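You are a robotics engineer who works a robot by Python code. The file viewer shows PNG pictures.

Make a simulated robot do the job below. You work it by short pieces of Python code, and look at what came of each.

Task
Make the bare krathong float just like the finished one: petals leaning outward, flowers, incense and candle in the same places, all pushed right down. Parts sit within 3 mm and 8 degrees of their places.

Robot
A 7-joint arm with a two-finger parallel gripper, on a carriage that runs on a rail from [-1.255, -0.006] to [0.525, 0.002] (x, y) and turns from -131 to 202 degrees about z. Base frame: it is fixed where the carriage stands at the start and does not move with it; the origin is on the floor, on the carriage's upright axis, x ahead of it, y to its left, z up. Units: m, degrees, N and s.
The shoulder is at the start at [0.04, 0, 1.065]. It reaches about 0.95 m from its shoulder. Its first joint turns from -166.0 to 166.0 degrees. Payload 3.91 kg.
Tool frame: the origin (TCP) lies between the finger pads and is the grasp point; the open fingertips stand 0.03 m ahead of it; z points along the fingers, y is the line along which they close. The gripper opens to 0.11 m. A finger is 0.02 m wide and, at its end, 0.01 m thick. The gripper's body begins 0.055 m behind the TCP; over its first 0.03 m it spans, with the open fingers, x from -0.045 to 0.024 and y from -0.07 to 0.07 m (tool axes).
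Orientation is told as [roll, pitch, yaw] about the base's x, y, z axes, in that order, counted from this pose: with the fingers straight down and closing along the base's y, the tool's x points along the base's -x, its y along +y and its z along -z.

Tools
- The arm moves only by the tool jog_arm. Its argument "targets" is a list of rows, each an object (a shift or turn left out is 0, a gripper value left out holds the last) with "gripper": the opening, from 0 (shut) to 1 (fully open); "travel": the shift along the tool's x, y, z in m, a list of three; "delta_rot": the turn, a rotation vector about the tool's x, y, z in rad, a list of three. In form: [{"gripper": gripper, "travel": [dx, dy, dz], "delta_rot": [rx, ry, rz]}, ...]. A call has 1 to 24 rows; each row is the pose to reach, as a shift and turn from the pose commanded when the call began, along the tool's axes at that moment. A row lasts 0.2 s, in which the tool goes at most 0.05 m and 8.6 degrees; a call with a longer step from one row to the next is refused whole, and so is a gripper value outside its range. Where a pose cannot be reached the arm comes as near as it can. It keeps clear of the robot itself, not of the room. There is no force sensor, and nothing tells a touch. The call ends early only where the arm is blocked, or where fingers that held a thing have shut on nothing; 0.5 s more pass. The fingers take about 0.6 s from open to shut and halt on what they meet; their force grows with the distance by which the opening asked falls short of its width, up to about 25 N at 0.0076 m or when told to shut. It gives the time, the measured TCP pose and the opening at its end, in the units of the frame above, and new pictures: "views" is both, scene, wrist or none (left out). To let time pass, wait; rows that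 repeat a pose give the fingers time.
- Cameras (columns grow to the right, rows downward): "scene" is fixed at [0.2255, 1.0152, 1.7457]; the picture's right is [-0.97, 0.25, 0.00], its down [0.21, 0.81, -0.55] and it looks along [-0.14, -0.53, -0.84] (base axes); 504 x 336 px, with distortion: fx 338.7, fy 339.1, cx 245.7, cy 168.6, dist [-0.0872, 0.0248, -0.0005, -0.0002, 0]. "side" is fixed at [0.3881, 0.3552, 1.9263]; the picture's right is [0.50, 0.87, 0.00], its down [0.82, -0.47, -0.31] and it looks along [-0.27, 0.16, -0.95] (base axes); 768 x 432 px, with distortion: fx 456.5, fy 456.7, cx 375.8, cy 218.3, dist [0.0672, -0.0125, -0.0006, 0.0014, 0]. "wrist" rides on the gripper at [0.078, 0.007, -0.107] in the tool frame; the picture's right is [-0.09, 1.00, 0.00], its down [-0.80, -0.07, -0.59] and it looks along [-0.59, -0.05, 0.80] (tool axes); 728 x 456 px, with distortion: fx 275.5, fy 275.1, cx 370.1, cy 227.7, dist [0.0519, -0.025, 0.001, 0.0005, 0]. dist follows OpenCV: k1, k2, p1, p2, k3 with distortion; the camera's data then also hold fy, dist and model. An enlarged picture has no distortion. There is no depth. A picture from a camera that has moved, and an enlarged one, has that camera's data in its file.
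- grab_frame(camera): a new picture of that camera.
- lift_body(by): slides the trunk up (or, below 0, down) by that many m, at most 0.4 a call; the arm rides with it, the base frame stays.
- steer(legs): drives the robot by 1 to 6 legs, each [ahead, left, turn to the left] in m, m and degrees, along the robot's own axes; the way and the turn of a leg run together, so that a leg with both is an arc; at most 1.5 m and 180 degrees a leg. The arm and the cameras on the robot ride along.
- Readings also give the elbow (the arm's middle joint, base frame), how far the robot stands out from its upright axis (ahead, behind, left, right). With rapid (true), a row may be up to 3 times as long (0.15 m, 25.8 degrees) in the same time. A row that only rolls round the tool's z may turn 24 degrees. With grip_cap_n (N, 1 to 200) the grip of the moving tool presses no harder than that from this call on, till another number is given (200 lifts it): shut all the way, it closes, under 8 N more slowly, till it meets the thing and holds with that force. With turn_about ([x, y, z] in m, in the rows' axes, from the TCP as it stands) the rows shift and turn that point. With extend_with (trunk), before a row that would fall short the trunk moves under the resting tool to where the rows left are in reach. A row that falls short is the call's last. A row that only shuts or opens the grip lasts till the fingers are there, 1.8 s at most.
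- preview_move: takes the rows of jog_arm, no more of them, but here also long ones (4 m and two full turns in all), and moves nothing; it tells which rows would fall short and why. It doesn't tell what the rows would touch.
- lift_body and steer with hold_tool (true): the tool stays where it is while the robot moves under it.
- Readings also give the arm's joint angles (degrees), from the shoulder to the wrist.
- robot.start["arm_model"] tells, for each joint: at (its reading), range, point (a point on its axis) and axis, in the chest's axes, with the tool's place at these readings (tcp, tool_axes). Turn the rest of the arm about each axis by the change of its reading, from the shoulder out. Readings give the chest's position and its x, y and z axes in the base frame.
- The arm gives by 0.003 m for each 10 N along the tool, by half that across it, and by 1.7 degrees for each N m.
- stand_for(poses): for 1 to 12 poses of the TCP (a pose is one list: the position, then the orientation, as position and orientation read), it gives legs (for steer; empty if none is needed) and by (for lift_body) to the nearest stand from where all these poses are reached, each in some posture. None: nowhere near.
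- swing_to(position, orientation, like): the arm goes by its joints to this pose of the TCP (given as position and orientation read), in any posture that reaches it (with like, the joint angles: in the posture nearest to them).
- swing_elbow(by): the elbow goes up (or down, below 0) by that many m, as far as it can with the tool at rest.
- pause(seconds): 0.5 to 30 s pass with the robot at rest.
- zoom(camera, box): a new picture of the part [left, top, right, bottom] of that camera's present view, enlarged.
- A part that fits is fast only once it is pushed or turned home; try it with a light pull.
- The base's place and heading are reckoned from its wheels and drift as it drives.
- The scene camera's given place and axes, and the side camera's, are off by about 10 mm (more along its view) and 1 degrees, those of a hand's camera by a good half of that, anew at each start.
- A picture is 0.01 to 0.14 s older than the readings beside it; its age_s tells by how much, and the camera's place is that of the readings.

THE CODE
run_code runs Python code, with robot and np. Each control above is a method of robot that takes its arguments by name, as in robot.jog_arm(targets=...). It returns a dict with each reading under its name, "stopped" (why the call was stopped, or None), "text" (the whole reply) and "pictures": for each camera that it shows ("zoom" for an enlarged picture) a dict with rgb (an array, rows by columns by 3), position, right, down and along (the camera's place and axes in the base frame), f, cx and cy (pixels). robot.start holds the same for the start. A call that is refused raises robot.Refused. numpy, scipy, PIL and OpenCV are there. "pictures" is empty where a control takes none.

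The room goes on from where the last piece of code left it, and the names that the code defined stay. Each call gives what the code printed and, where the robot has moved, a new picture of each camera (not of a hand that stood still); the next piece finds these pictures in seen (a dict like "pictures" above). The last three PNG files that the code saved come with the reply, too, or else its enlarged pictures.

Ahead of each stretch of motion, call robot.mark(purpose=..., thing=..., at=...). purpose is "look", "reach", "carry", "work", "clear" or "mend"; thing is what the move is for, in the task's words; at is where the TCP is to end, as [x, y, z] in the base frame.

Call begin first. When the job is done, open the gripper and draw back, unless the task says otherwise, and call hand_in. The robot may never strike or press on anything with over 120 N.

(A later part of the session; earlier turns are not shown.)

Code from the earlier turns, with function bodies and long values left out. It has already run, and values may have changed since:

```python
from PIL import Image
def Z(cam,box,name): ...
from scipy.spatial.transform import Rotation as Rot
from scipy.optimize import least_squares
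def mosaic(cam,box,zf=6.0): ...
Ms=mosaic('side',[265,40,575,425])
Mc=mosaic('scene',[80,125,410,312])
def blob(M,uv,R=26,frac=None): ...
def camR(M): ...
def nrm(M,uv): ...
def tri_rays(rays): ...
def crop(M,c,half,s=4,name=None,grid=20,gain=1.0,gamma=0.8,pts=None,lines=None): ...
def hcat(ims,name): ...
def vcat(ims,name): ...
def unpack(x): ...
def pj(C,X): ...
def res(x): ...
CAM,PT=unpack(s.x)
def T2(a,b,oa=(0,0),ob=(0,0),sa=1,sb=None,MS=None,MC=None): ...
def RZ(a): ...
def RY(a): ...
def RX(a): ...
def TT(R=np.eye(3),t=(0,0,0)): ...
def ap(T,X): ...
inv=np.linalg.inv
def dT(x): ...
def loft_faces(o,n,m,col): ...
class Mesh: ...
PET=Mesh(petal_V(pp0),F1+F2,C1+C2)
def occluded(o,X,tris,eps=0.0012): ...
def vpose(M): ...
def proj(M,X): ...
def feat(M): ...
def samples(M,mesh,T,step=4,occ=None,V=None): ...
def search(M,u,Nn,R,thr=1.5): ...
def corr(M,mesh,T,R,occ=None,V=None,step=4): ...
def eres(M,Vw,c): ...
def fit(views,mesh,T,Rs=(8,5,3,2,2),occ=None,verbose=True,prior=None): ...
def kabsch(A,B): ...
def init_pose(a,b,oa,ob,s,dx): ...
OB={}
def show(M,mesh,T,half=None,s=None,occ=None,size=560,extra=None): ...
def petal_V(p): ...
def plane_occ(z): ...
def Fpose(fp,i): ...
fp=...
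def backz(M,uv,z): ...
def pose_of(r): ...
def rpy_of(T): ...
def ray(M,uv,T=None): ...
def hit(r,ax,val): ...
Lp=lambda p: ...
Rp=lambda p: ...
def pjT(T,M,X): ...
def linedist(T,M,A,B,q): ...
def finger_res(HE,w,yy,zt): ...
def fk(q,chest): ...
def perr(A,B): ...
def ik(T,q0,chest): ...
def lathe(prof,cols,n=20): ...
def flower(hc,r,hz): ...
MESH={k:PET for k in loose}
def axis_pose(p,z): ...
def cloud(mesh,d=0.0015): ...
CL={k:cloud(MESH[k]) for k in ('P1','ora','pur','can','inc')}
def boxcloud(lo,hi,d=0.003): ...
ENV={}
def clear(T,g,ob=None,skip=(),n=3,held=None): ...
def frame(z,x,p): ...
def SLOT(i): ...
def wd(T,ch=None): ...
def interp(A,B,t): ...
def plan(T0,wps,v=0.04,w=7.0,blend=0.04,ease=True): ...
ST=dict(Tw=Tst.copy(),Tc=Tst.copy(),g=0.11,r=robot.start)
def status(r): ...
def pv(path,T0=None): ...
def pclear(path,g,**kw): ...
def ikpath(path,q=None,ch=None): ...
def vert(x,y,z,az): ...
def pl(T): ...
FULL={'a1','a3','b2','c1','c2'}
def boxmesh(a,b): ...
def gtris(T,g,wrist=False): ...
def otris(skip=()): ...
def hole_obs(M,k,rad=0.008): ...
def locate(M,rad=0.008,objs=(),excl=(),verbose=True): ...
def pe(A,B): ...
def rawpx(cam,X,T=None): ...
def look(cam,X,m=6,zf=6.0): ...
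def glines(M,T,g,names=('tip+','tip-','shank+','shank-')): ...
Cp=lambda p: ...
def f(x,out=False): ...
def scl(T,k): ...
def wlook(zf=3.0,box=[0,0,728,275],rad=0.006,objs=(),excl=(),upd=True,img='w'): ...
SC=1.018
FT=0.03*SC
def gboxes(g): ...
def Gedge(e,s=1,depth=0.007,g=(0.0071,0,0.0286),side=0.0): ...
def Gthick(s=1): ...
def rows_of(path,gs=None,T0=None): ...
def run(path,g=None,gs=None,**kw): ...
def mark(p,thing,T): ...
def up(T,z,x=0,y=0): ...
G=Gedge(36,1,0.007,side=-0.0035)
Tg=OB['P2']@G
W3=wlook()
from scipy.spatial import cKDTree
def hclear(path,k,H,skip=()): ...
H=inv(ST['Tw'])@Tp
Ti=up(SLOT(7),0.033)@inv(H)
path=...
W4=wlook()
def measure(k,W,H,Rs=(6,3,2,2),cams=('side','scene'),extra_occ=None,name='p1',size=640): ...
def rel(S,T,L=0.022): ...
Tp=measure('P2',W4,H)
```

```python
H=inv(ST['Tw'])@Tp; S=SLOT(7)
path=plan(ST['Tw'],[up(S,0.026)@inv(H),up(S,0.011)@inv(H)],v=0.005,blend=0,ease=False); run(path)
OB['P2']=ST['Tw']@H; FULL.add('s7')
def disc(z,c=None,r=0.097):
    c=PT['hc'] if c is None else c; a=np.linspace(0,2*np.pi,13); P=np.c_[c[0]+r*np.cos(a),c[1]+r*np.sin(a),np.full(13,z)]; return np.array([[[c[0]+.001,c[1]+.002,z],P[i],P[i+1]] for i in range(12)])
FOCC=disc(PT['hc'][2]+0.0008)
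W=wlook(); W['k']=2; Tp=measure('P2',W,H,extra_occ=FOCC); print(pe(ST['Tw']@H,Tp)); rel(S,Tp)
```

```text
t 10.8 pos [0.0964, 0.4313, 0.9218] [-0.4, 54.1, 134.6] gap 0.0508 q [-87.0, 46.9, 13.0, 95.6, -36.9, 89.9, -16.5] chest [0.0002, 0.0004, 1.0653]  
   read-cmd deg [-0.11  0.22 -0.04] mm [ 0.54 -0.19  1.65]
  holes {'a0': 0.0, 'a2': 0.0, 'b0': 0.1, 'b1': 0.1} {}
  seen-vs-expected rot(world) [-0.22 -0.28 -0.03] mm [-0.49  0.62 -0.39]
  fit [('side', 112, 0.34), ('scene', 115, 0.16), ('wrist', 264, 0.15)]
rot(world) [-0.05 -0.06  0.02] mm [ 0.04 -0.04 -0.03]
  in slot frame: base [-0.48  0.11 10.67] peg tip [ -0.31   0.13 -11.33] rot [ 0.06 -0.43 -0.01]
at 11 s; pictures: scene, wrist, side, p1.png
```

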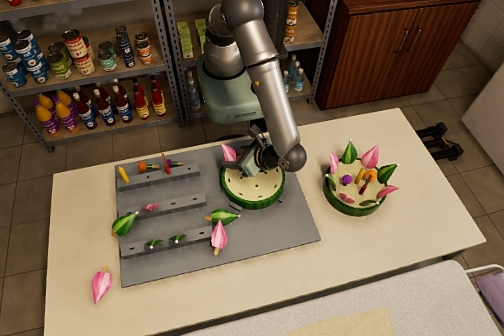

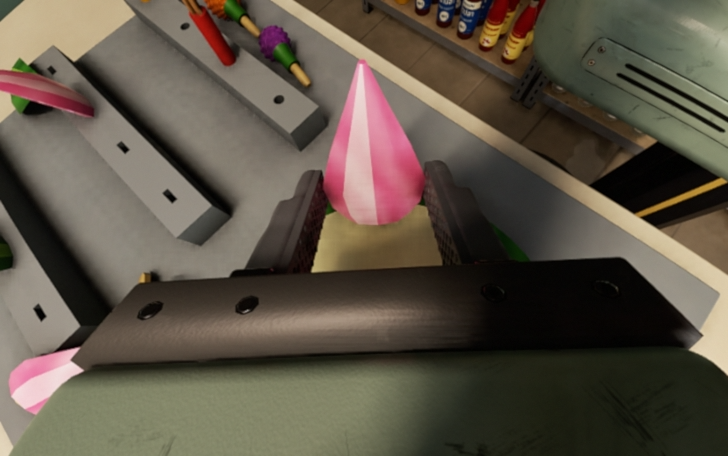

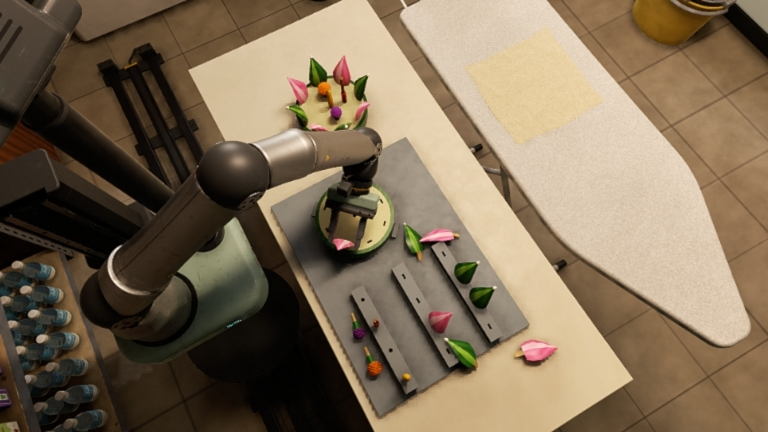

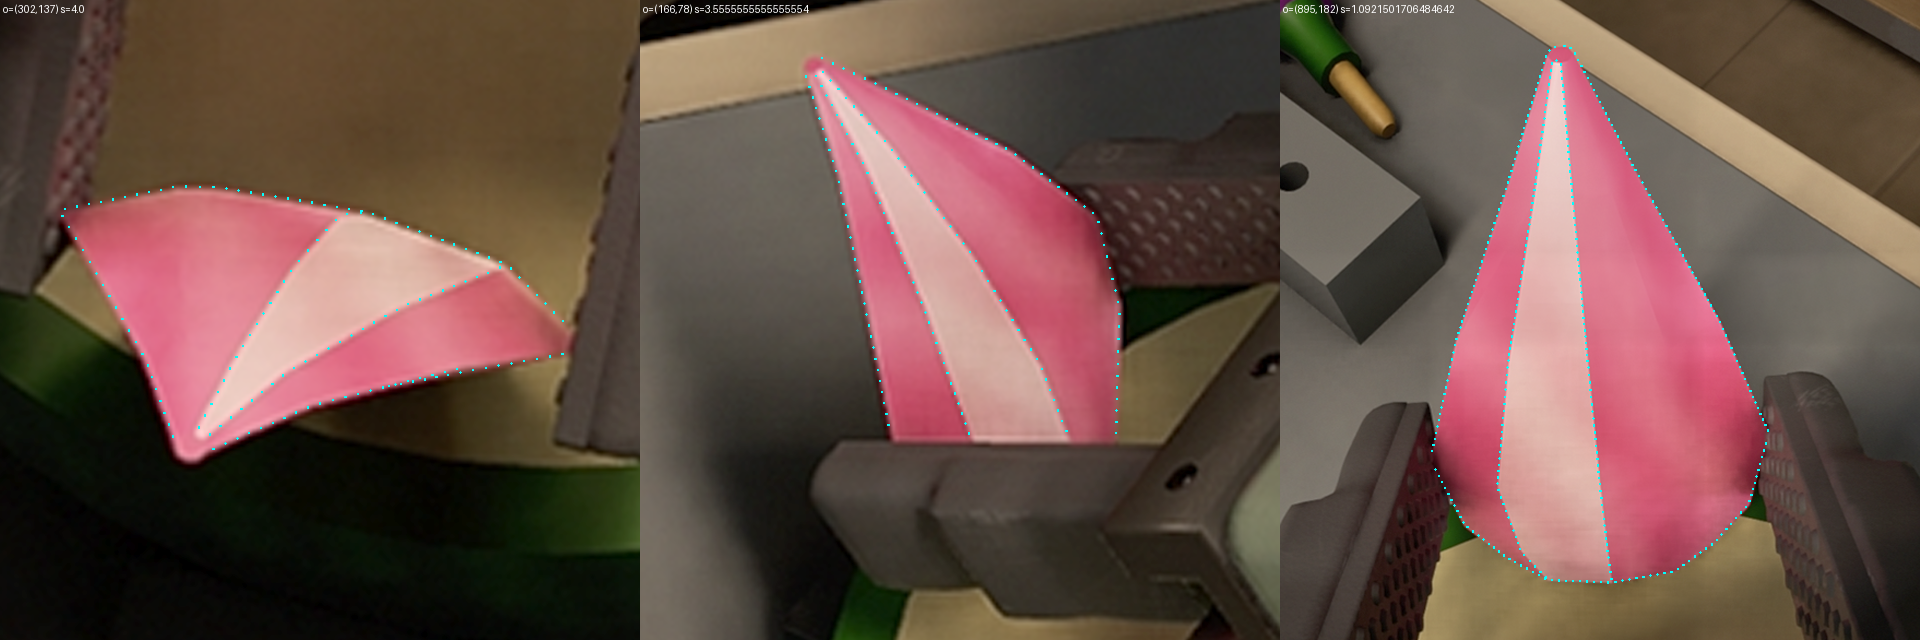

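```python
def pressed(T,F):
    h=-T[:3,2]; d=-(0.00015*F*np.array([0,0,1.])+0.00015*F*h[2]*h)*SC; return TT(t=d)@T
Te=TT(t=S[:3,0]*-0.0001)@S@inv(H)
mark('work','pink petal',Te)
run(plan(ST['Tw'],[up(Te,0.002),pressed(Te,16)],v=0.004,blend=0,ease=False))
Tcm=ST['Tw'].copy(); ST['Tw']=Te.copy()
OB['P2']=ST['Tw']@H
W=wlook(); W['k']=2; Tp=measure('P2',W,H,extra_occ=FOCC); print('slip',pe(ST['Tw']@H,Tp)); rel(S,Tp); print('give',pe(Tcm,ST['Tw']))
Tact=ST['Tw'].copy(); ST['Tw']=Tcm
```

```text
t 11.9 pos [0.0991, 0.4295, 0.9105] [-0.2, 53.8, 134.7] gap 0.0508 q [-87.8, 48.0, 11.6, 95.7, -36.5, 88.3, -16.6] chest [-0.0003, -0.0017, 1.0671]  
   read-cmd deg [-0.22  0.27 -0.04] mm [ 2.05 -0.74  4.02]
  holes {'a0': 0.1, 'a2': 0.2, 'b0': 0.1, 'b1': 0.2, 'b3': 0.1} {}
  seen-vs-expected rot(world) [-0.22 -0.07 -0.07] mm [ 0.86 -0.84 -0.2 ]
  fit [('side', 107, 0.28), ('scene', 115, 0.14), ('wrist', 267, 0.17)]
slip rot(world) [1.22 1.16 0.06] mm [-0.55  0.58  0.2 ]
  in slot frame: base [ 0.45 -0.06  0.06] peg tip [ -0.12  -0.08 -21.94] rot [-0.07  1.47 -0.01]
give rot(world) [-0.22 -0.07 -0.07] mm [ 0.04 -0.01  3.1 ]
at 12 s; pictures: scene, wrist, side, p1.png
```

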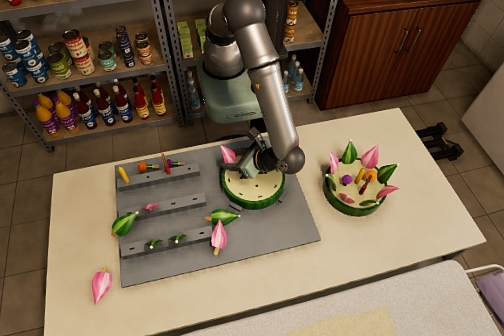

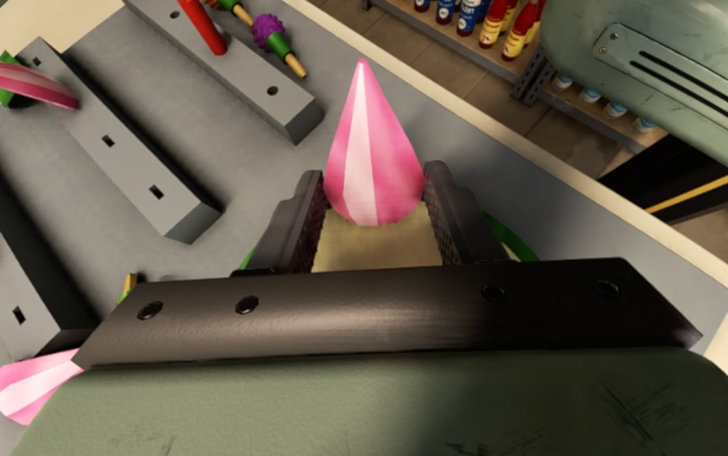

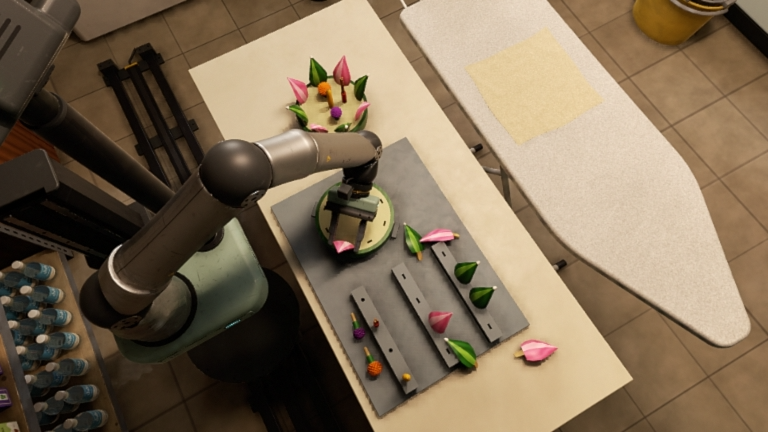

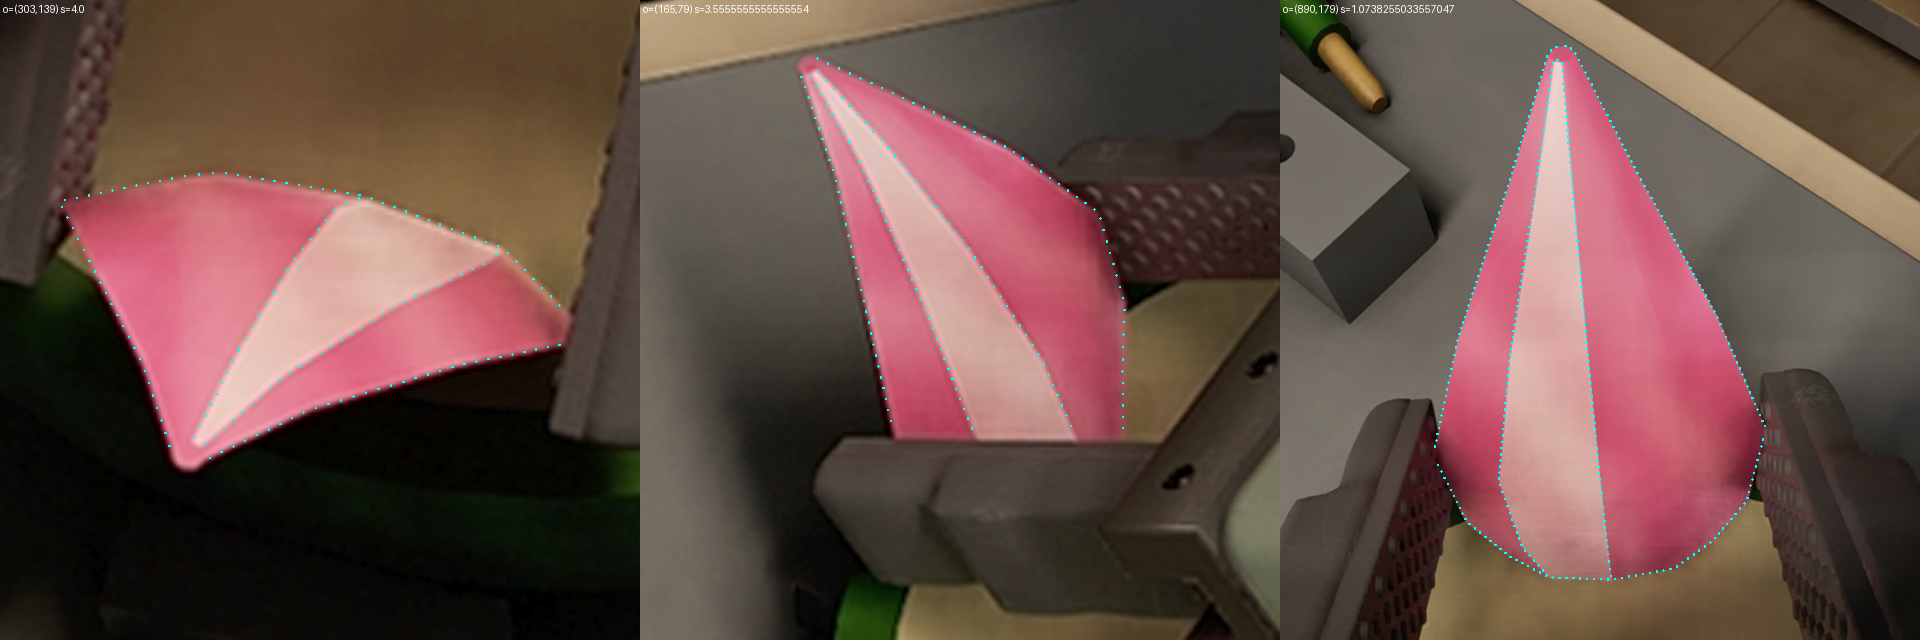

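```python
run([Tact]); 
run([up(Tact,0.0015),up(Tact,0.003)],g=0.0,grip_cap_n=1.5)
W=wlook(); W['k']=2; Tp=measure('P2',W,None,extra_occ=FOCC,Rs=(8,4,2,2)); rel(S,Tp)
```

```text
t 12.3 pos [0.0992, 0.4295, 0.9106] [-0.1, 53.7, 134.8] gap 0.0508 q [-87.7, 47.8, 11.7, 95.9, -36.4, 88.2, -16.7] chest [-0.0002, -0.0014, 1.0667]  
   read-cmd deg [-0.12 -0.04 -0.05] mm [ 2.1  -0.71  1.08]
t 13.0 pos [0.0974, 0.4307, 0.9141] [-0.3, 53.4, 134.7] gap 0.0515 q [-87.6, 47.2, 11.8, 96.3, -36.4, 88.0, -16.7] chest [-0.0002, -0.0014, 1.0668]  
   read-cmd deg [-0.01 -0.34  0.01] mm [0.29 0.51 1.63]
  holes {'a0': 0.1, 'a2': 0.2, 'b0': 0.1, 'b1': 0.2, 'b3': 0.1} {}
  seen-vs-expected rot(world) [0.28 0.27 0.09] mm [ 0.11 -0.98 -0.05]
  fit [('side', 111, 0.34), ('scene', 109, 0.15), ('wrist', 270, 0.17)]
  in slot frame: base [ 0.43 -0.56  3.06] peg tip [ -0.66  -0.54 -18.92] rot [0.05 2.84 0.01]
at 13 s; pictures: scene, wrist, side, p1.png
```

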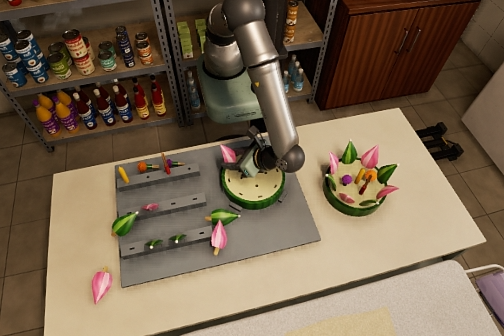

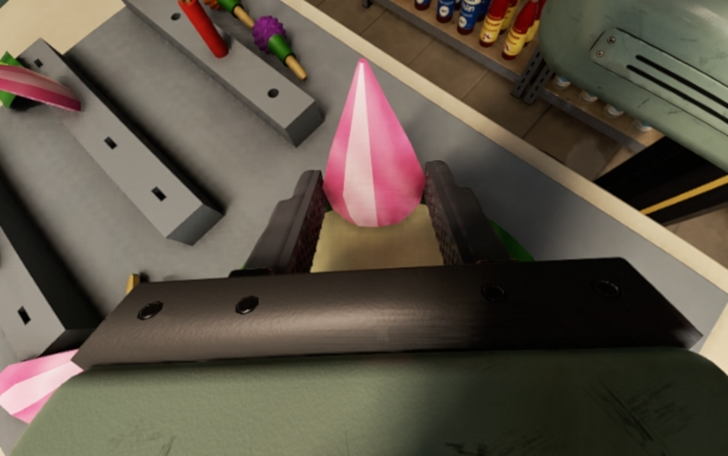

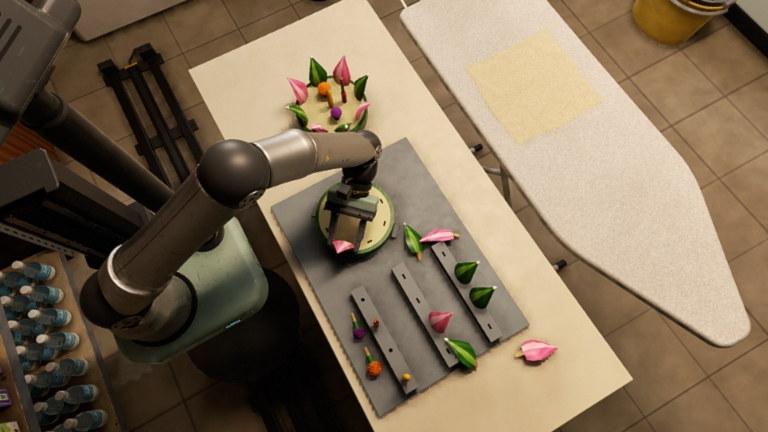

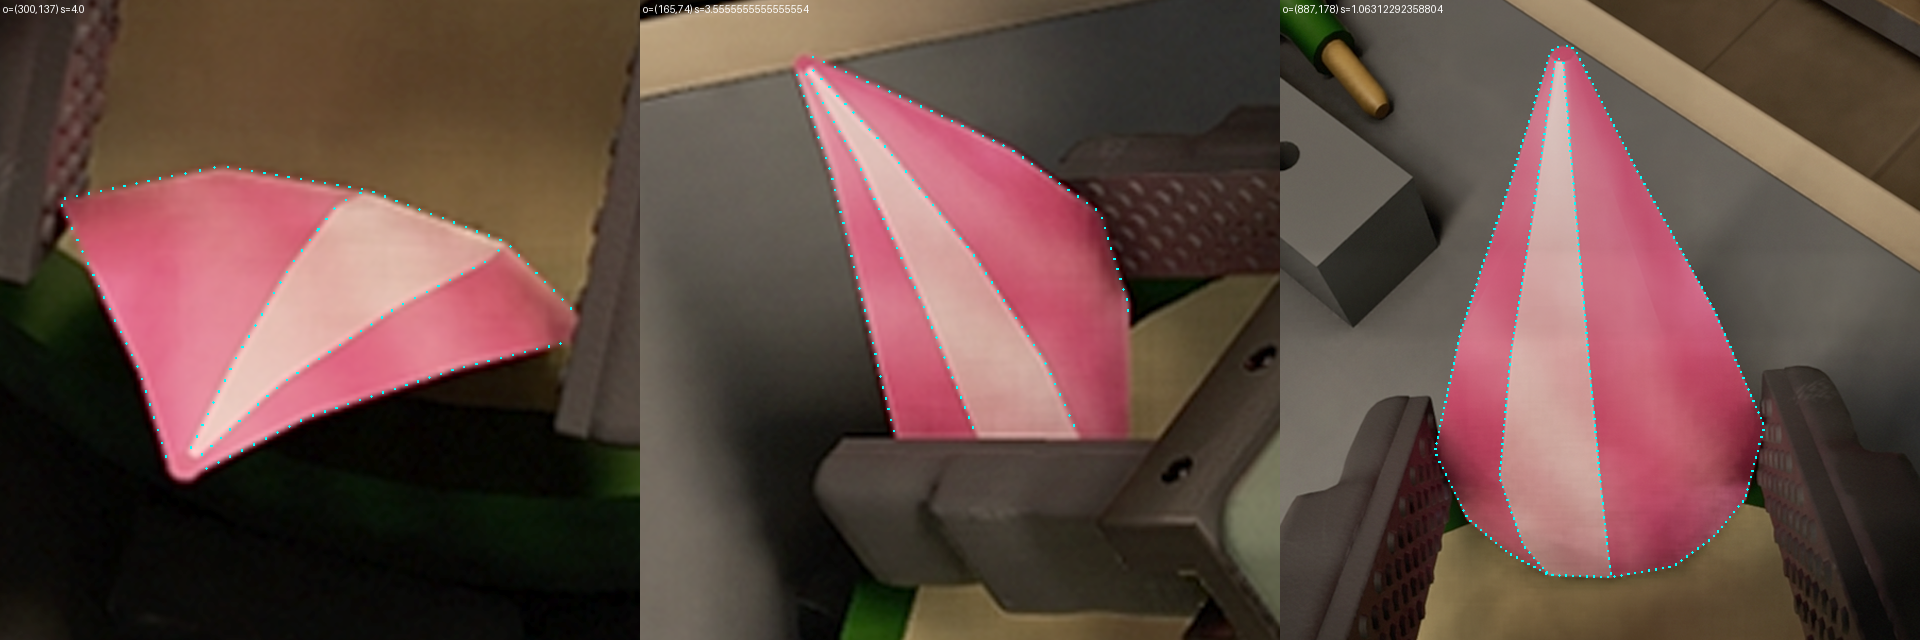

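```python
vs=ST['vs']; oc=np.concatenate([gtris(ST['Tw'],ST['g']),FOCC])
print('fixed only'); rel(S,fit(vs[:2],PET,Tp,Rs=(2,2,1.5),occ=oc))
print('wrist only'); rel(S,fit(vs[2:],PET,Tp,Rs=(2,2,1.5),occ=gtris(ST['Tw'],ST['g'],True)))
Sb=TT(RZ(89.63),PT['b2']); rel(Sb,OB['P0']); rel(Sb,fit([Ms,Mc,W],PET,OB['P0'],Rs=(2,2,1.5),occ=plane_occ(0.859)))
def ringfit(views,c,r,R=3):
    a=np.linspace(0,2*np.pi,200,endpoint=False); x=np.r_[c,r]
    ring=lambda x:np.c_[x[0]+x[3]*np.cos(a),x[1]+x[3]*np.sin(a),np.full(200,x[2])]
    for R in (4,2,1.5):
        cs=[]
        for M in views:
            u=proj(M,ring(x)); d=np.roll(u,-1,0)-np.roll(u,1,0); d/=np.linalg.norm(d,axis=1)[:,None]; N=np.c_[-d[:,1],d[:,0]]; q,ok=search(M,u,N,R,3); cs.append((N,q,ok))
        s=least_squares(lambda x:np.concatenate([((proj(M,ring(x))-q)*N).sum(1)[ok] for M,(N,q,ok) in zip(views,cs)]),x,loss='cauchy',f_scale=0.4,x_scale=0.001); x=s.x
    return x,np.median(np.abs(s.fun))
print('bare',ringfit([Ms,Mc],PT['hc'],0.088),ringfit([Ms,Mc],PT['hc'],0.0968)); print('fin',ringfit([Ms,Mc],fp[:3],0.088),fp)
def floatlook(): 
    X=PT['hc']+np.array([[.12*np.cos(a),.12*np.sin(a),z] for a in np.linspace(0,6.28,12) for z in(0,0.08)]); return [look(c,X,2) for c in('side','scene')]
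FV=floatlook()
for M in FV:
    o={k:hole_obs(M,k,0.004) for k in PT if k[0] in 'hs' and k not in FULL}
    print(M['cam'],{k:((backz(M,v[1],PT[k][2])-PT[k])[:2]*1000).round(2).tolist() for k,v in o.items() if v})
hcat([crop(W,proj(W,PT['b2']),90,4),crop(Mc,proj(Mc,OB['F6'][:3,3]),60,6,gamma=0.6)],'p1')
```

```text
fixed only
  fit [('side', 112, 0.15), ('scene', 109, 0.09)]
  in slot frame: base [ 0.46 -0.6   3.07] peg tip [ -0.74  -0.53 -18.89] rot [ 0.19  3.12 -0.18]
wrist only
  fit [('wrist', 273, 0.15)]
  in slot frame: base [ 0.32 -0.56  3.43] peg tip [ -0.47  -0.51 -18.55] rot [0.14 2.05 0.17]
  in slot frame: base [ 0.18  0.01 -0.33] peg tip [ -0.71  -0.03 -22.31] rot [-0.1   2.32 -0.07]
  fit [('side', 175, 0.11), ('scene', 74, 0.17), ('wrist', 150, 0.27)]
  in slot frame: base [ 0.19  0.03 -0.4 ] peg tip [ -0.7   -0.01 -22.38] rot [-0.1   2.32 -0.1 ]
bare (array([0.0529, 0.4816, 0.8725, 0.0879]), np.float64(0.09957538851267714)) (array([0.053 , 0.4815, 0.8723, 0.0968]), np.float64(0.1717368342991268))
fin (array([-0.2499,  0.578 ,  0.8602,  0.0879]), np.float64(0.13486638017931768)) [-0.25    0.578   0.8595 -4.6656]
side {'s0': [-0.07, -0.01], 's1': [0.02, 0.04]}
scene {'ho': [0.05, 0.02], 'hi': [0.05, 0.03], 's0': [0.05, -0.04], 's1': [0.09, 0.03], 's2': [0.06, 0.07], 's3': [0.01, 0.03], 's4': [0.03, -0.04]}
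at 13 s; pictures: p1.png
```

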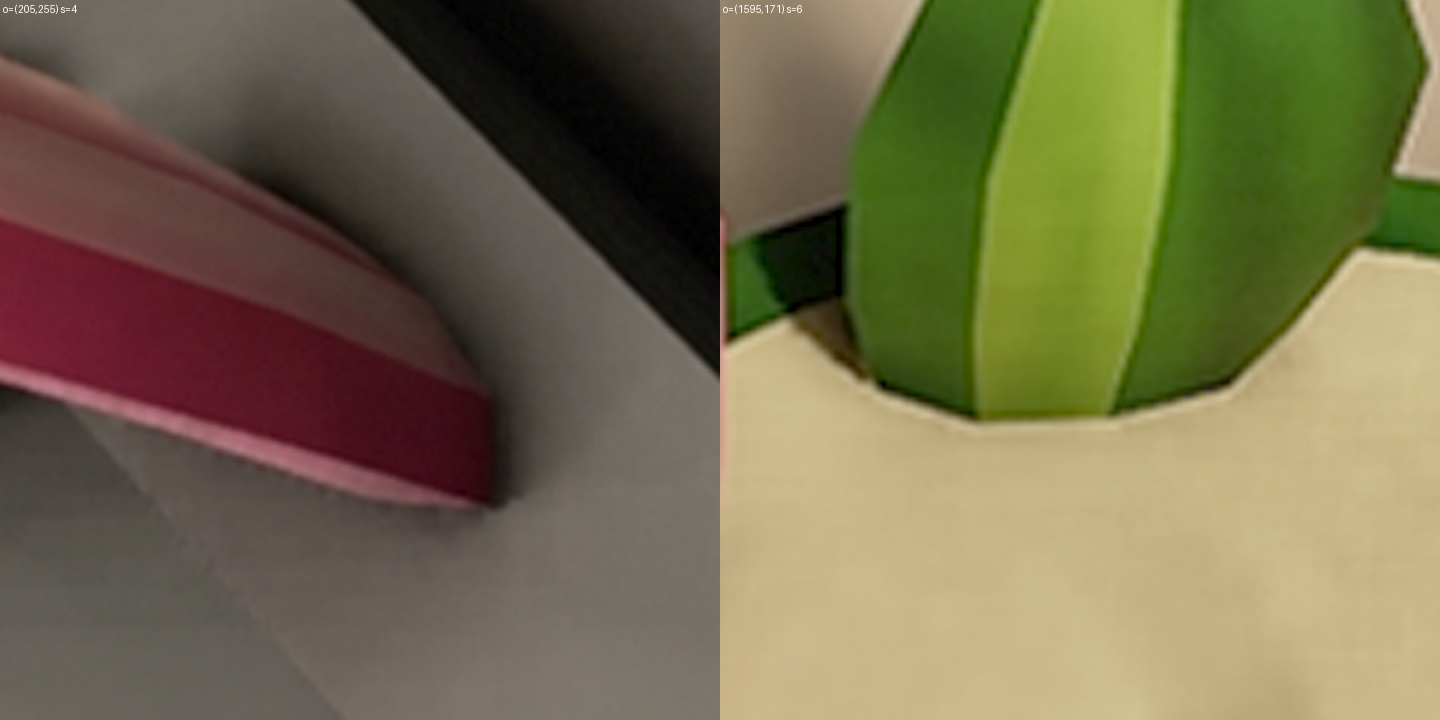

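```python
H=inv(ST['Tw'])@Tp
mark('mend','pink petal',S@inv(H))
run(plan(ST['Tw'],[up(S,0.028)@inv(H)],v=0.007,ease=True),g=0.04,grip_cap_n=200)
OB['P2']=ST['Tw']@H
W=wlook(); W['k']=2; Tp=measure('P2',W,H,extra_occ=FOCC,name=None); print(pe(ST['Tw']@H,Tp)); rel(S,Tp)
```

```text
t 14.2 pos [0.0975, 0.4322, 0.9373] [-0.3, 56.3, 134.6] gap 0.0507 q [-88.4, 46.3, 11.5, 94.8, -36.5, 92.8, -17.9] chest [-0.0002, -0.0013, 1.0668]  
   read-cmd deg [-0.06 -0.28  0.07] mm [ 1.7  -0.05  1.  ]
  holes {'a0': 0.0, 'a2': 0.0, 'b0': 0.0, 'b1': 0.0} {}
  seen-vs-expected rot(world) [ 0.03 -0.14 -0.09] mm [ 0.35  0.32 -0.29]
  fit [('side', 113, 0.33), ('scene', 117, 0.13), ('wrist', 273, 0.2)]
rot(world) [-0.15 -0.17 -0.03] mm [ 0.09 -0.1  -0.08]
  in slot frame: base [ 0.2   0.53 27.65] peg tip [0.31 0.58 5.65] rot [ 0.13 -0.3  -0.11]
at 14 s; pictures: scene, wrist, side, 181_zoom.png, 182_zoom.png, 183_zoom.png
```

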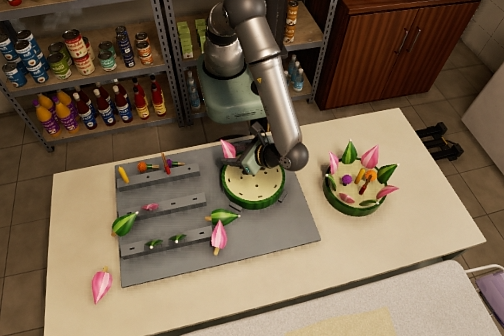

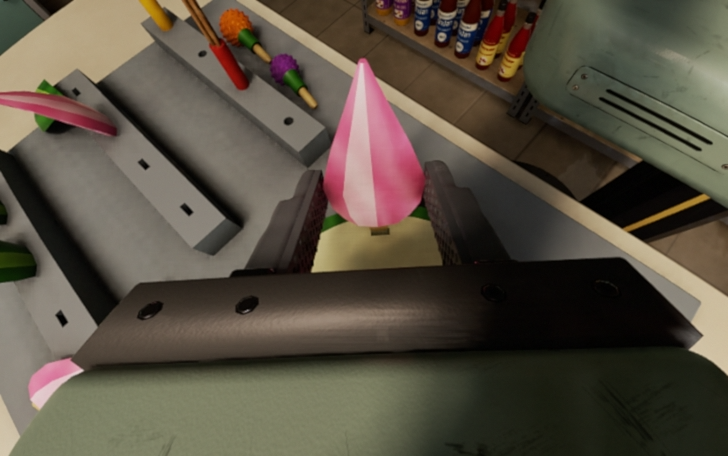

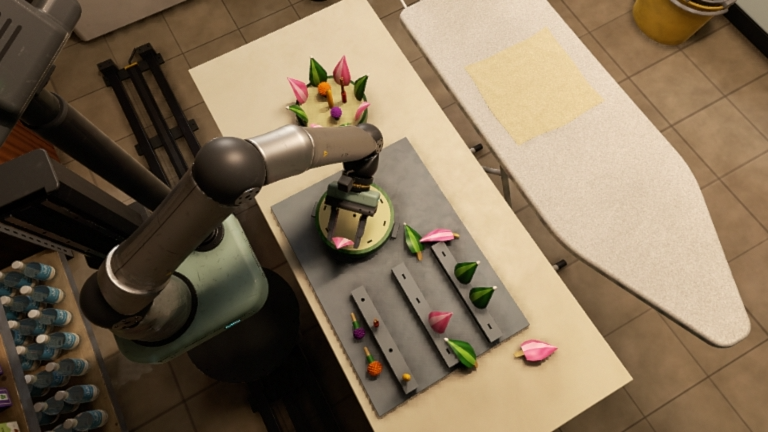

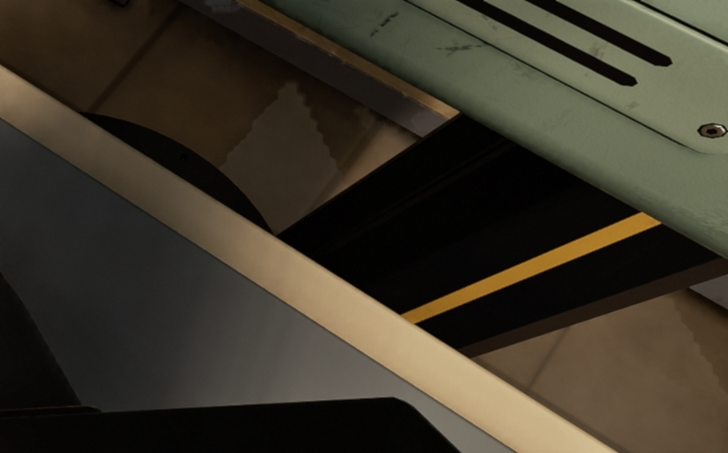

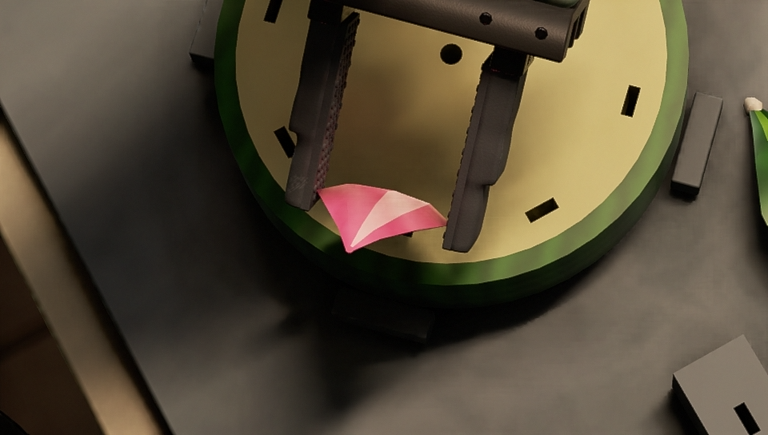

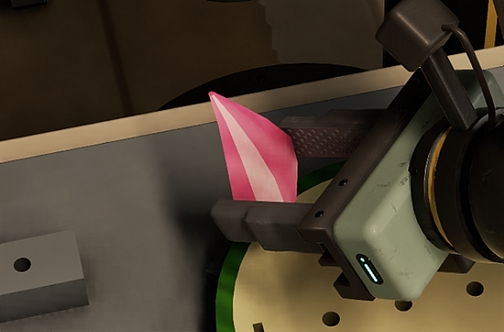

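```python
H=inv(ST['Tw'])@Tp; Te=S@inv(H)
mark('work','pink petal',Te)
run(plan(ST['Tw'],[up(Te,0.023),up(Te,-0.006)],v=0.005,blend=0,ease=False))
Tcm=ST['Tw'].copy(); ST['Tw']=Te.copy()
OB['P2']=ST['Tw']@H
W=wlook(); W['k']=2; Tp=measure('P2',W,H,extra_occ=FOCC); print('slip',pe(ST['Tw']@H,Tp)); rel(S,Tp); print('give',pe(Tcm,ST['Tw']))
rel(S,fit(ST['vs'][:2],PET,Tp,Rs=(2,2,1.5),occ=np.concatenate([gtris(ST['Tw'],ST['g']),FOCC])))
Tact=ST['Tw'].copy(); ST['Tw']=Tcm
```

```text
t 16.1 pos [0.0967, 0.4309, 0.9098] [-0.1, 56.6, 134.6] gap 0.0507 q [-88.6, 49.6, 11.3, 94.3, -36.9, 90.9, -16.3] chest [-0.0003, -0.002, 1.0671]  
   read-cmd deg [-0.28  0.31  0.25] mm [ 1.23 -1.03  6.48]
  holes {'a0': 0.0, 'a2': 0.1, 'b0': 0.1, 'b1': 0.1} {}
  seen-vs-expected rot(world) [-0.37 -0.39 -0.14] mm [-0.17 -0.38 -0.91]
  fit [('side', 108, 0.33), ('scene', 117, 0.17), ('wrist', 268, 0.19)]
slip rot(world) [0.72 0.79 0.09] mm [-0.32  0.28  0.73]
  in slot frame: base [ 0.08 -0.45 -0.04] peg tip [ -0.12  -0.46 -22.04] rot [-0.03  0.54 -0.06]
give rot(world) [-0.37 -0.39 -0.14] mm [-0.17 -0.38  5.09]
  fit [('side', 106, 0.2), ('scene', 117, 0.12)]
  in slot frame: base [ 0.1  -0.57 -0.2 ] peg tip [ -0.19  -0.56 -22.2 ] rot [ 0.02  0.76 -0.33]
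at 16 s; pictures: scene, wrist, side, p1.png
```

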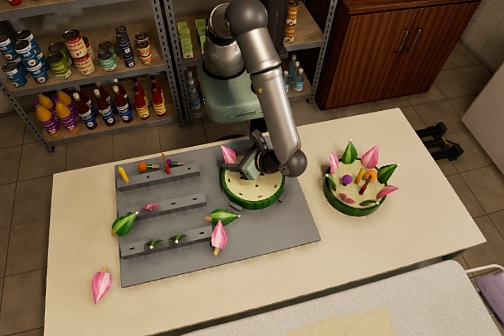

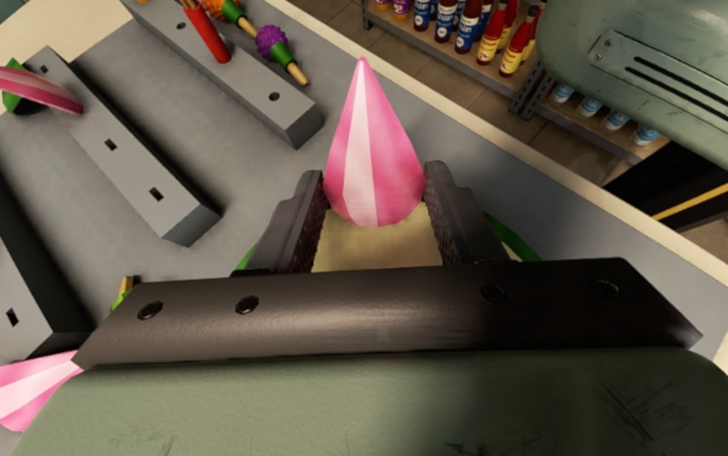

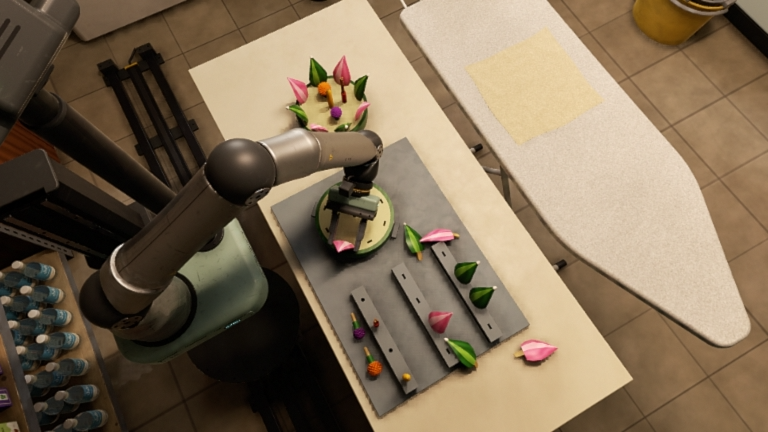

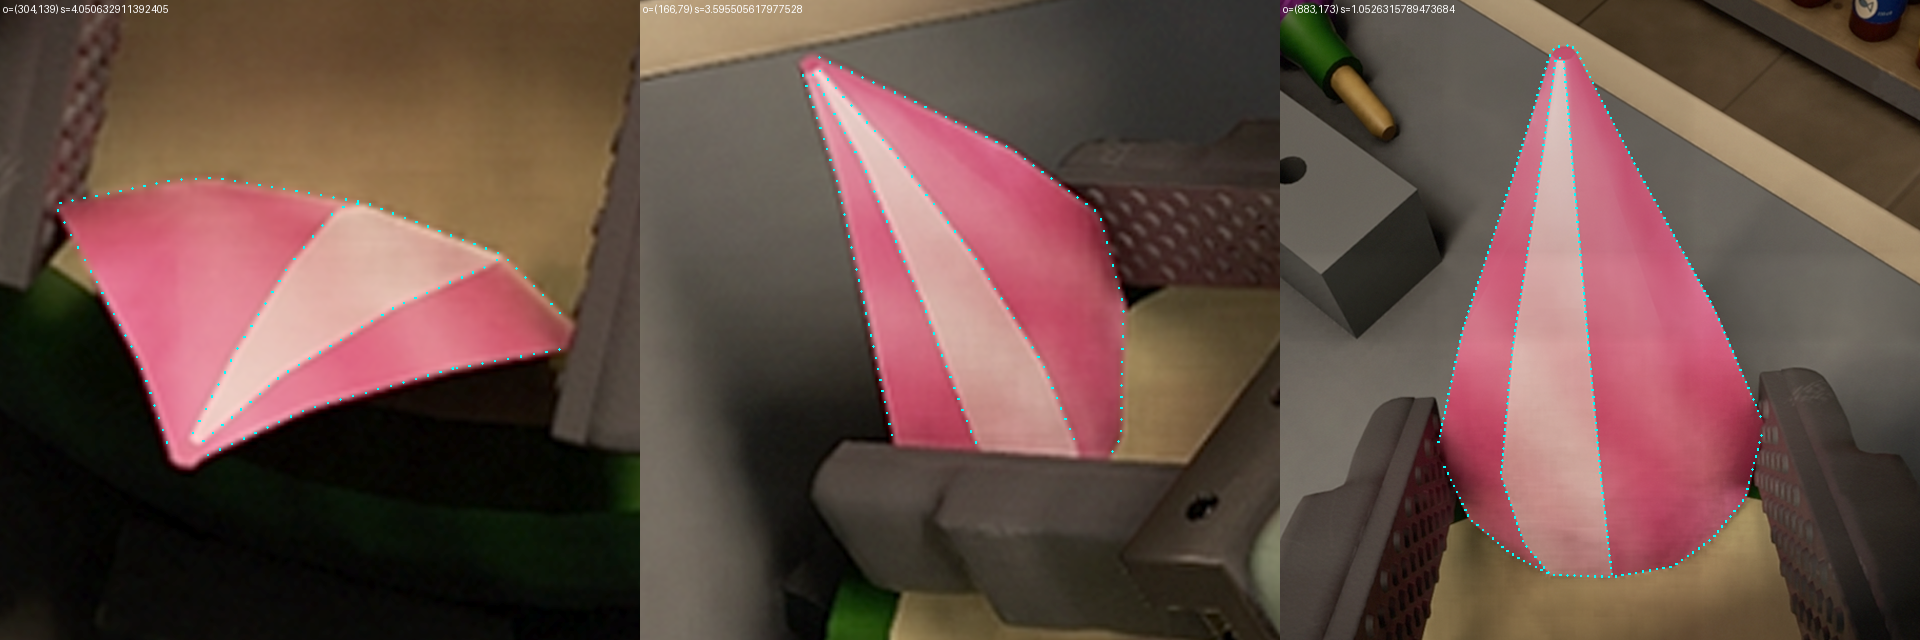

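```python
Tr=up(Tcm,0.0048)
run([Tr,Tr],gs=[None,0.060])
W=wlook(); W['k']=2; Tp=measure('P2',W,None,extra_occ=FOCC); rel(S,Tp)
rel(S,fit(ST['vs'][:2],PET,Tp,Rs=(2,2,1.5),occ=np.concatenate([gtris(ST['Tw'],ST['g']),FOCC])))
```

```text
t 16.8 pos [0.0967, 0.431, 0.9096] [0.5, 56.1, 135.0] gap 0.0587 q [-88.3, 49.3, 11.4, 94.5, -36.8, 90.5, -16.6] chest [-0.0002, -0.0014, 1.0667]  
   read-cmd deg [-0.55 -0.19  0.03] mm [ 1.23 -0.92  1.56]
  holes {'a0': 0.1, 'a2': 0.2, 'b0': 0.1, 'b1': 0.2, 'b3': 0.1} {}
  seen-vs-expected rot(world) [-0.22  0.14 -0.11] mm [-0.04 -0.31 -0.07]
  fit [('side', 113, 0.23), ('scene', 120, 0.12), ('wrist', 279, 0.19)]
  in slot frame: base [ 0.36 -0.4   0.26] peg tip [ -0.7   -0.4  -21.72] rot [-0.01  2.76  0.01]
  fit [('side', 115, 0.15), ('scene', 121, 0.1)]
  in slot frame: base [ 0.31 -0.35  0.19] peg tip [ -0.85  -0.28 -21.78] rot [ 0.17  3.03 -0.24]
at 17 s; pictures: scene, wrist, side, p1.png
```

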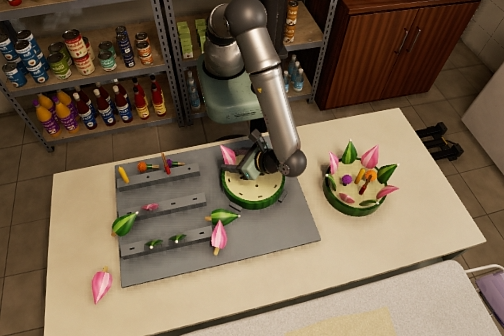

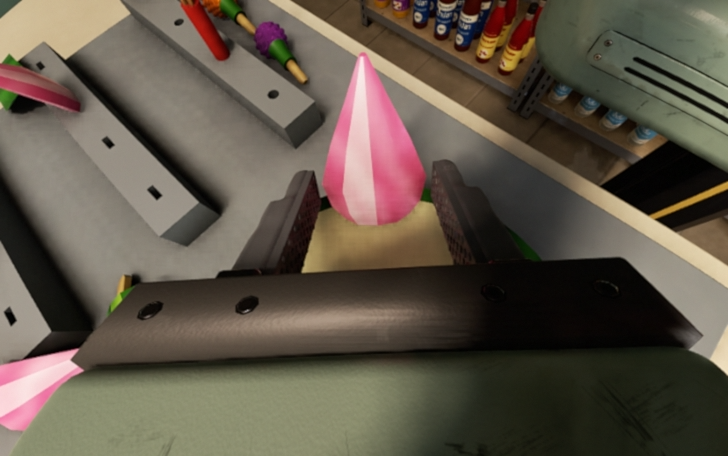

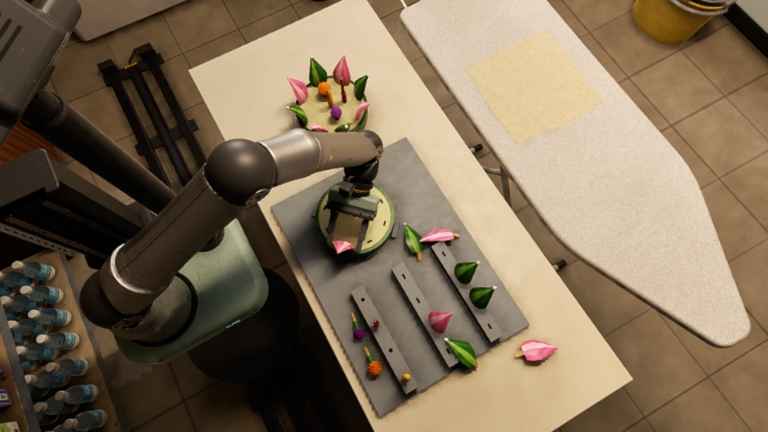

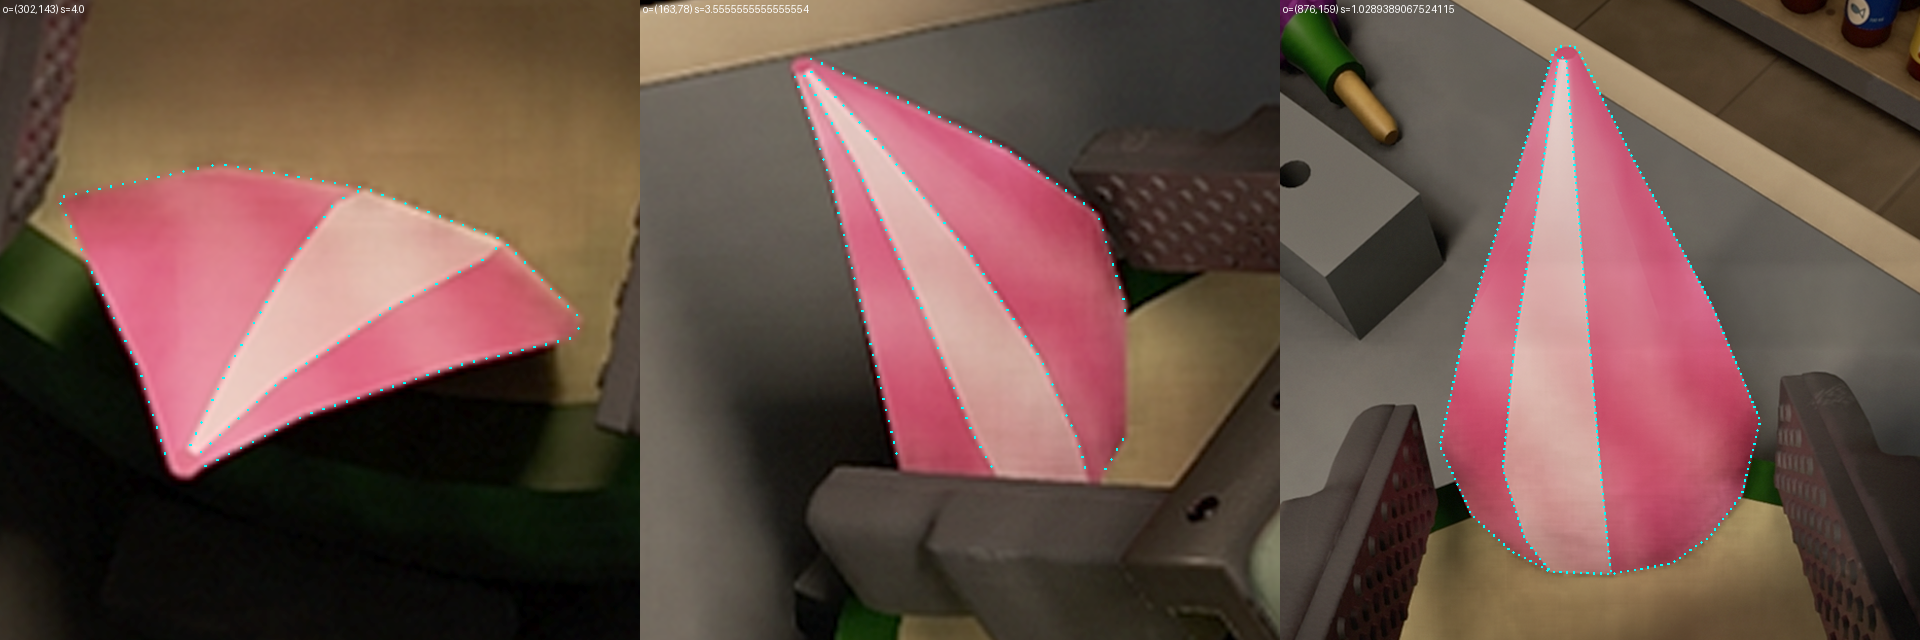

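```python
from scipy.optimize import minimize
# level resting pose: peg tip edge and petal tip on the plane
pa=np.array([0.00178,-0.02197]); pb=np.array([0.0373,0.07323]); LEV=np.degrees(np.arctan2(*(pb-pa)))
def level_pose(az,c,z0):
    R=RZ(az)@RY(90-LEV); T=TT(R); p=ap(T,[0.0071,0,0.0286]); return TT(R,[c[0]-p[0],c[1]-p[1],z0-ap(T,[pa[0],0,pa[1]])[2]])
Lp3=level_pose(195,(0.165,0.662),0.832); print(LEV,ap(Lp3,PET.V[[18,22]]))
def Gpeg(x):
    d,th,z0,x0=x; R=RZ(d)@RY(th)@frame([1,0,0],[0,0,1],[0,0,0])[:3,:3]; return TT(R,np.array([0,0,z0/1000])+R[:,2]*(x0/1000-FT))
zz=np.linspace(-0.0178,0,60); c1=np.c_[0*zz-0.0019,0*zz-0.00608,zz]; c2=np.c_[0*zz+0.0019,0*zz+0.00608,zz]
body=CL['P1'][CL['P1'][:,2]>0.00001]; body=np.r_[body,CL['P1'][(np.abs(CL['P1'][:,2])<1e-5)]]
def lowest(T,g):
    B=gboxes(g); return min(ap(T,boxmesh(*B[k]).V)[:,2].min() for k in('tip+','tip-'))
def pegstat(x):
    Gp=Gpeg(x); Gi=inv(Gp); ov=[]
    for c in (c1,c2):
        Q=ap(Gi,c); ov.append(np.minimum(FT-Q[:,2],(0.0099-np.abs(Q[:,0]))*5).max()*1000)
    g=abs(ap(Gi,c1)[0,1])*2; Q=ap(Gi,body); db=9
    for nm in('tip+','tip-'):
        a,b=gboxes(g+0.002)[nm]; d=np.maximum(a-Q,Q-b); db=min(db,(np.linalg.norm(np.maximum(d,0),axis=1)+np.minimum(d.max(1),0)).min())
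    return np.array(ov+[g*1000,db*1000,(lowest(OB['P3']@Gp,g+0.005)-0.832)*1000,(lowest(Lp3@Gp,g+0.003)-0.832)*1000])
for drop in (0,1,2,20):
    best=None
    for d0 in(-25,25):
        s=minimize(lambda x:(lambda v:-min(v[0],v[1])+20*max(0,1.0-v[3])+20*max(0,0.6-v[4])+20*max(0,0.3-drop-v[5]))(pegstat(x)),[d0,15,-14,0],method='Nelder-Mead',options=dict(maxfev=700,initial_simplex=np.array([d0,15,-14,0])+np.r_[np.zeros((1,4)),np.diag([5,5,2,2])]))
        if best is None or s.fun<best.fun: best=s
    print(drop,best.x.round(1),pegstat(best.x).round(1),(OB['P3']@Gpeg(best.x))[:3,2].round(2),(Lp3@Gpeg(best.x))[:3,2].round(2))
Image.new('RGB',(8,8)).save('p1.png')
```

```text
20.461009918676993 [[0.1718 0.6366 0.8447]
 [0.1582 0.6874 0.8447]]
0 [-17.3  24.5 -16.7  -2.5] [ 1.8  1.8 12.7  1.6  0.6  0.3] [ 0.37 -0.16 -0.92] [ 0.01  0.28 -0.96]
1 [-20.6  20.6 -15.2  -1.5] [ 1.7  2.4 12.7  1.   0.6 -0.7] [ 0.29 -0.2  -0.93] [-0.06  0.32 -0.94]
2 [-19.   24.3 -16.   -1.7] [ 2.3  2.7 12.7  1.   0.6 -0.6] [ 0.34 -0.16 -0.93] [ 0.    0.31 -0.95]
20 [-42.9  22.5 -17.7   4.9] [  5.6  11.   11.5   1.2   0.6 -12.3] [ 0.  0. -1.] [-0.04  0.64 -0.77]
at 17 s; pictures: p1.png
```

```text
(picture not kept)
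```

```python
G3_0=OB['G3'].copy(); P1_0=OB['P1'].copy()
def chord_az(T): d=T[:3,:3]@[np.sin(np.radians(LEV)),0,np.cos(np.radians(LEV))]; return np.degrees(np.arctan2(d[1],d[0]))%360
def std_pose(az,c):
    T=TT(RZ(az-chord_az(G3_0)))@G3_0; p=ap(T,[0.0071,0,0.0286]); return up(T,0,c[0]-p[0],c[1]-p[1])
Lp3=std_pose(195,(0.168,0.668))
s=minimize(lambda x:(lambda v:-min(v[0],v[1])+20*max(0,1.3-v[3])+20*max(0,0.7-v[4])+20*max(0,-0.8-v[5]))(pegstat(np.r_[-34,x])),[22,-17,2],method='Nelder-Mead')
xg=np.r_[-34,s.x]; print(xg,pegstat(xg)); Gp=Gpeg(xg); Tg=OB['P3']@Gp; print(Tg[:3,2],(Lp3@Gp)[:3,2],clear(Tg,0.02,skip=['P3']))
T0=ST['Tw']; Th=Tg@TT(t=[-0.003,0,-0.03])
p1=[T0@TT(t=[0.005,0,-0.04]),up(interp(T0,Th,0.75),0.04),Th]
path=plan(T0,p1,v=0.035,w=7); pclear(path,0.06); pv(path+[Tg]); ikpath(path)
```

```text
[-34.      23.0933 -17.2242   2.2845] [ 4.1668  7.7604 12.206   1.4886  0.7     0.1686]
[ 0.1272 -0.0661 -0.9897] [ 0.0999  0.0779 -0.9919] [(0.6, 'tray', 'tip+'), (12.5, 'table', 'tip+'), (23.1, 'rc', 'tip-')]
path 15 [((11.4, 'P2', 'tip-'), 0), ((17.2, 'P3', 'tip-'), 14), ((17.5, 'P3', 'tip-'), 13)]
every row is in reach
ik [-79.  67.  -0.  42.  -8.  73.  22.] err 0.0
at 17 s; pictures: scene, wrist, side
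```

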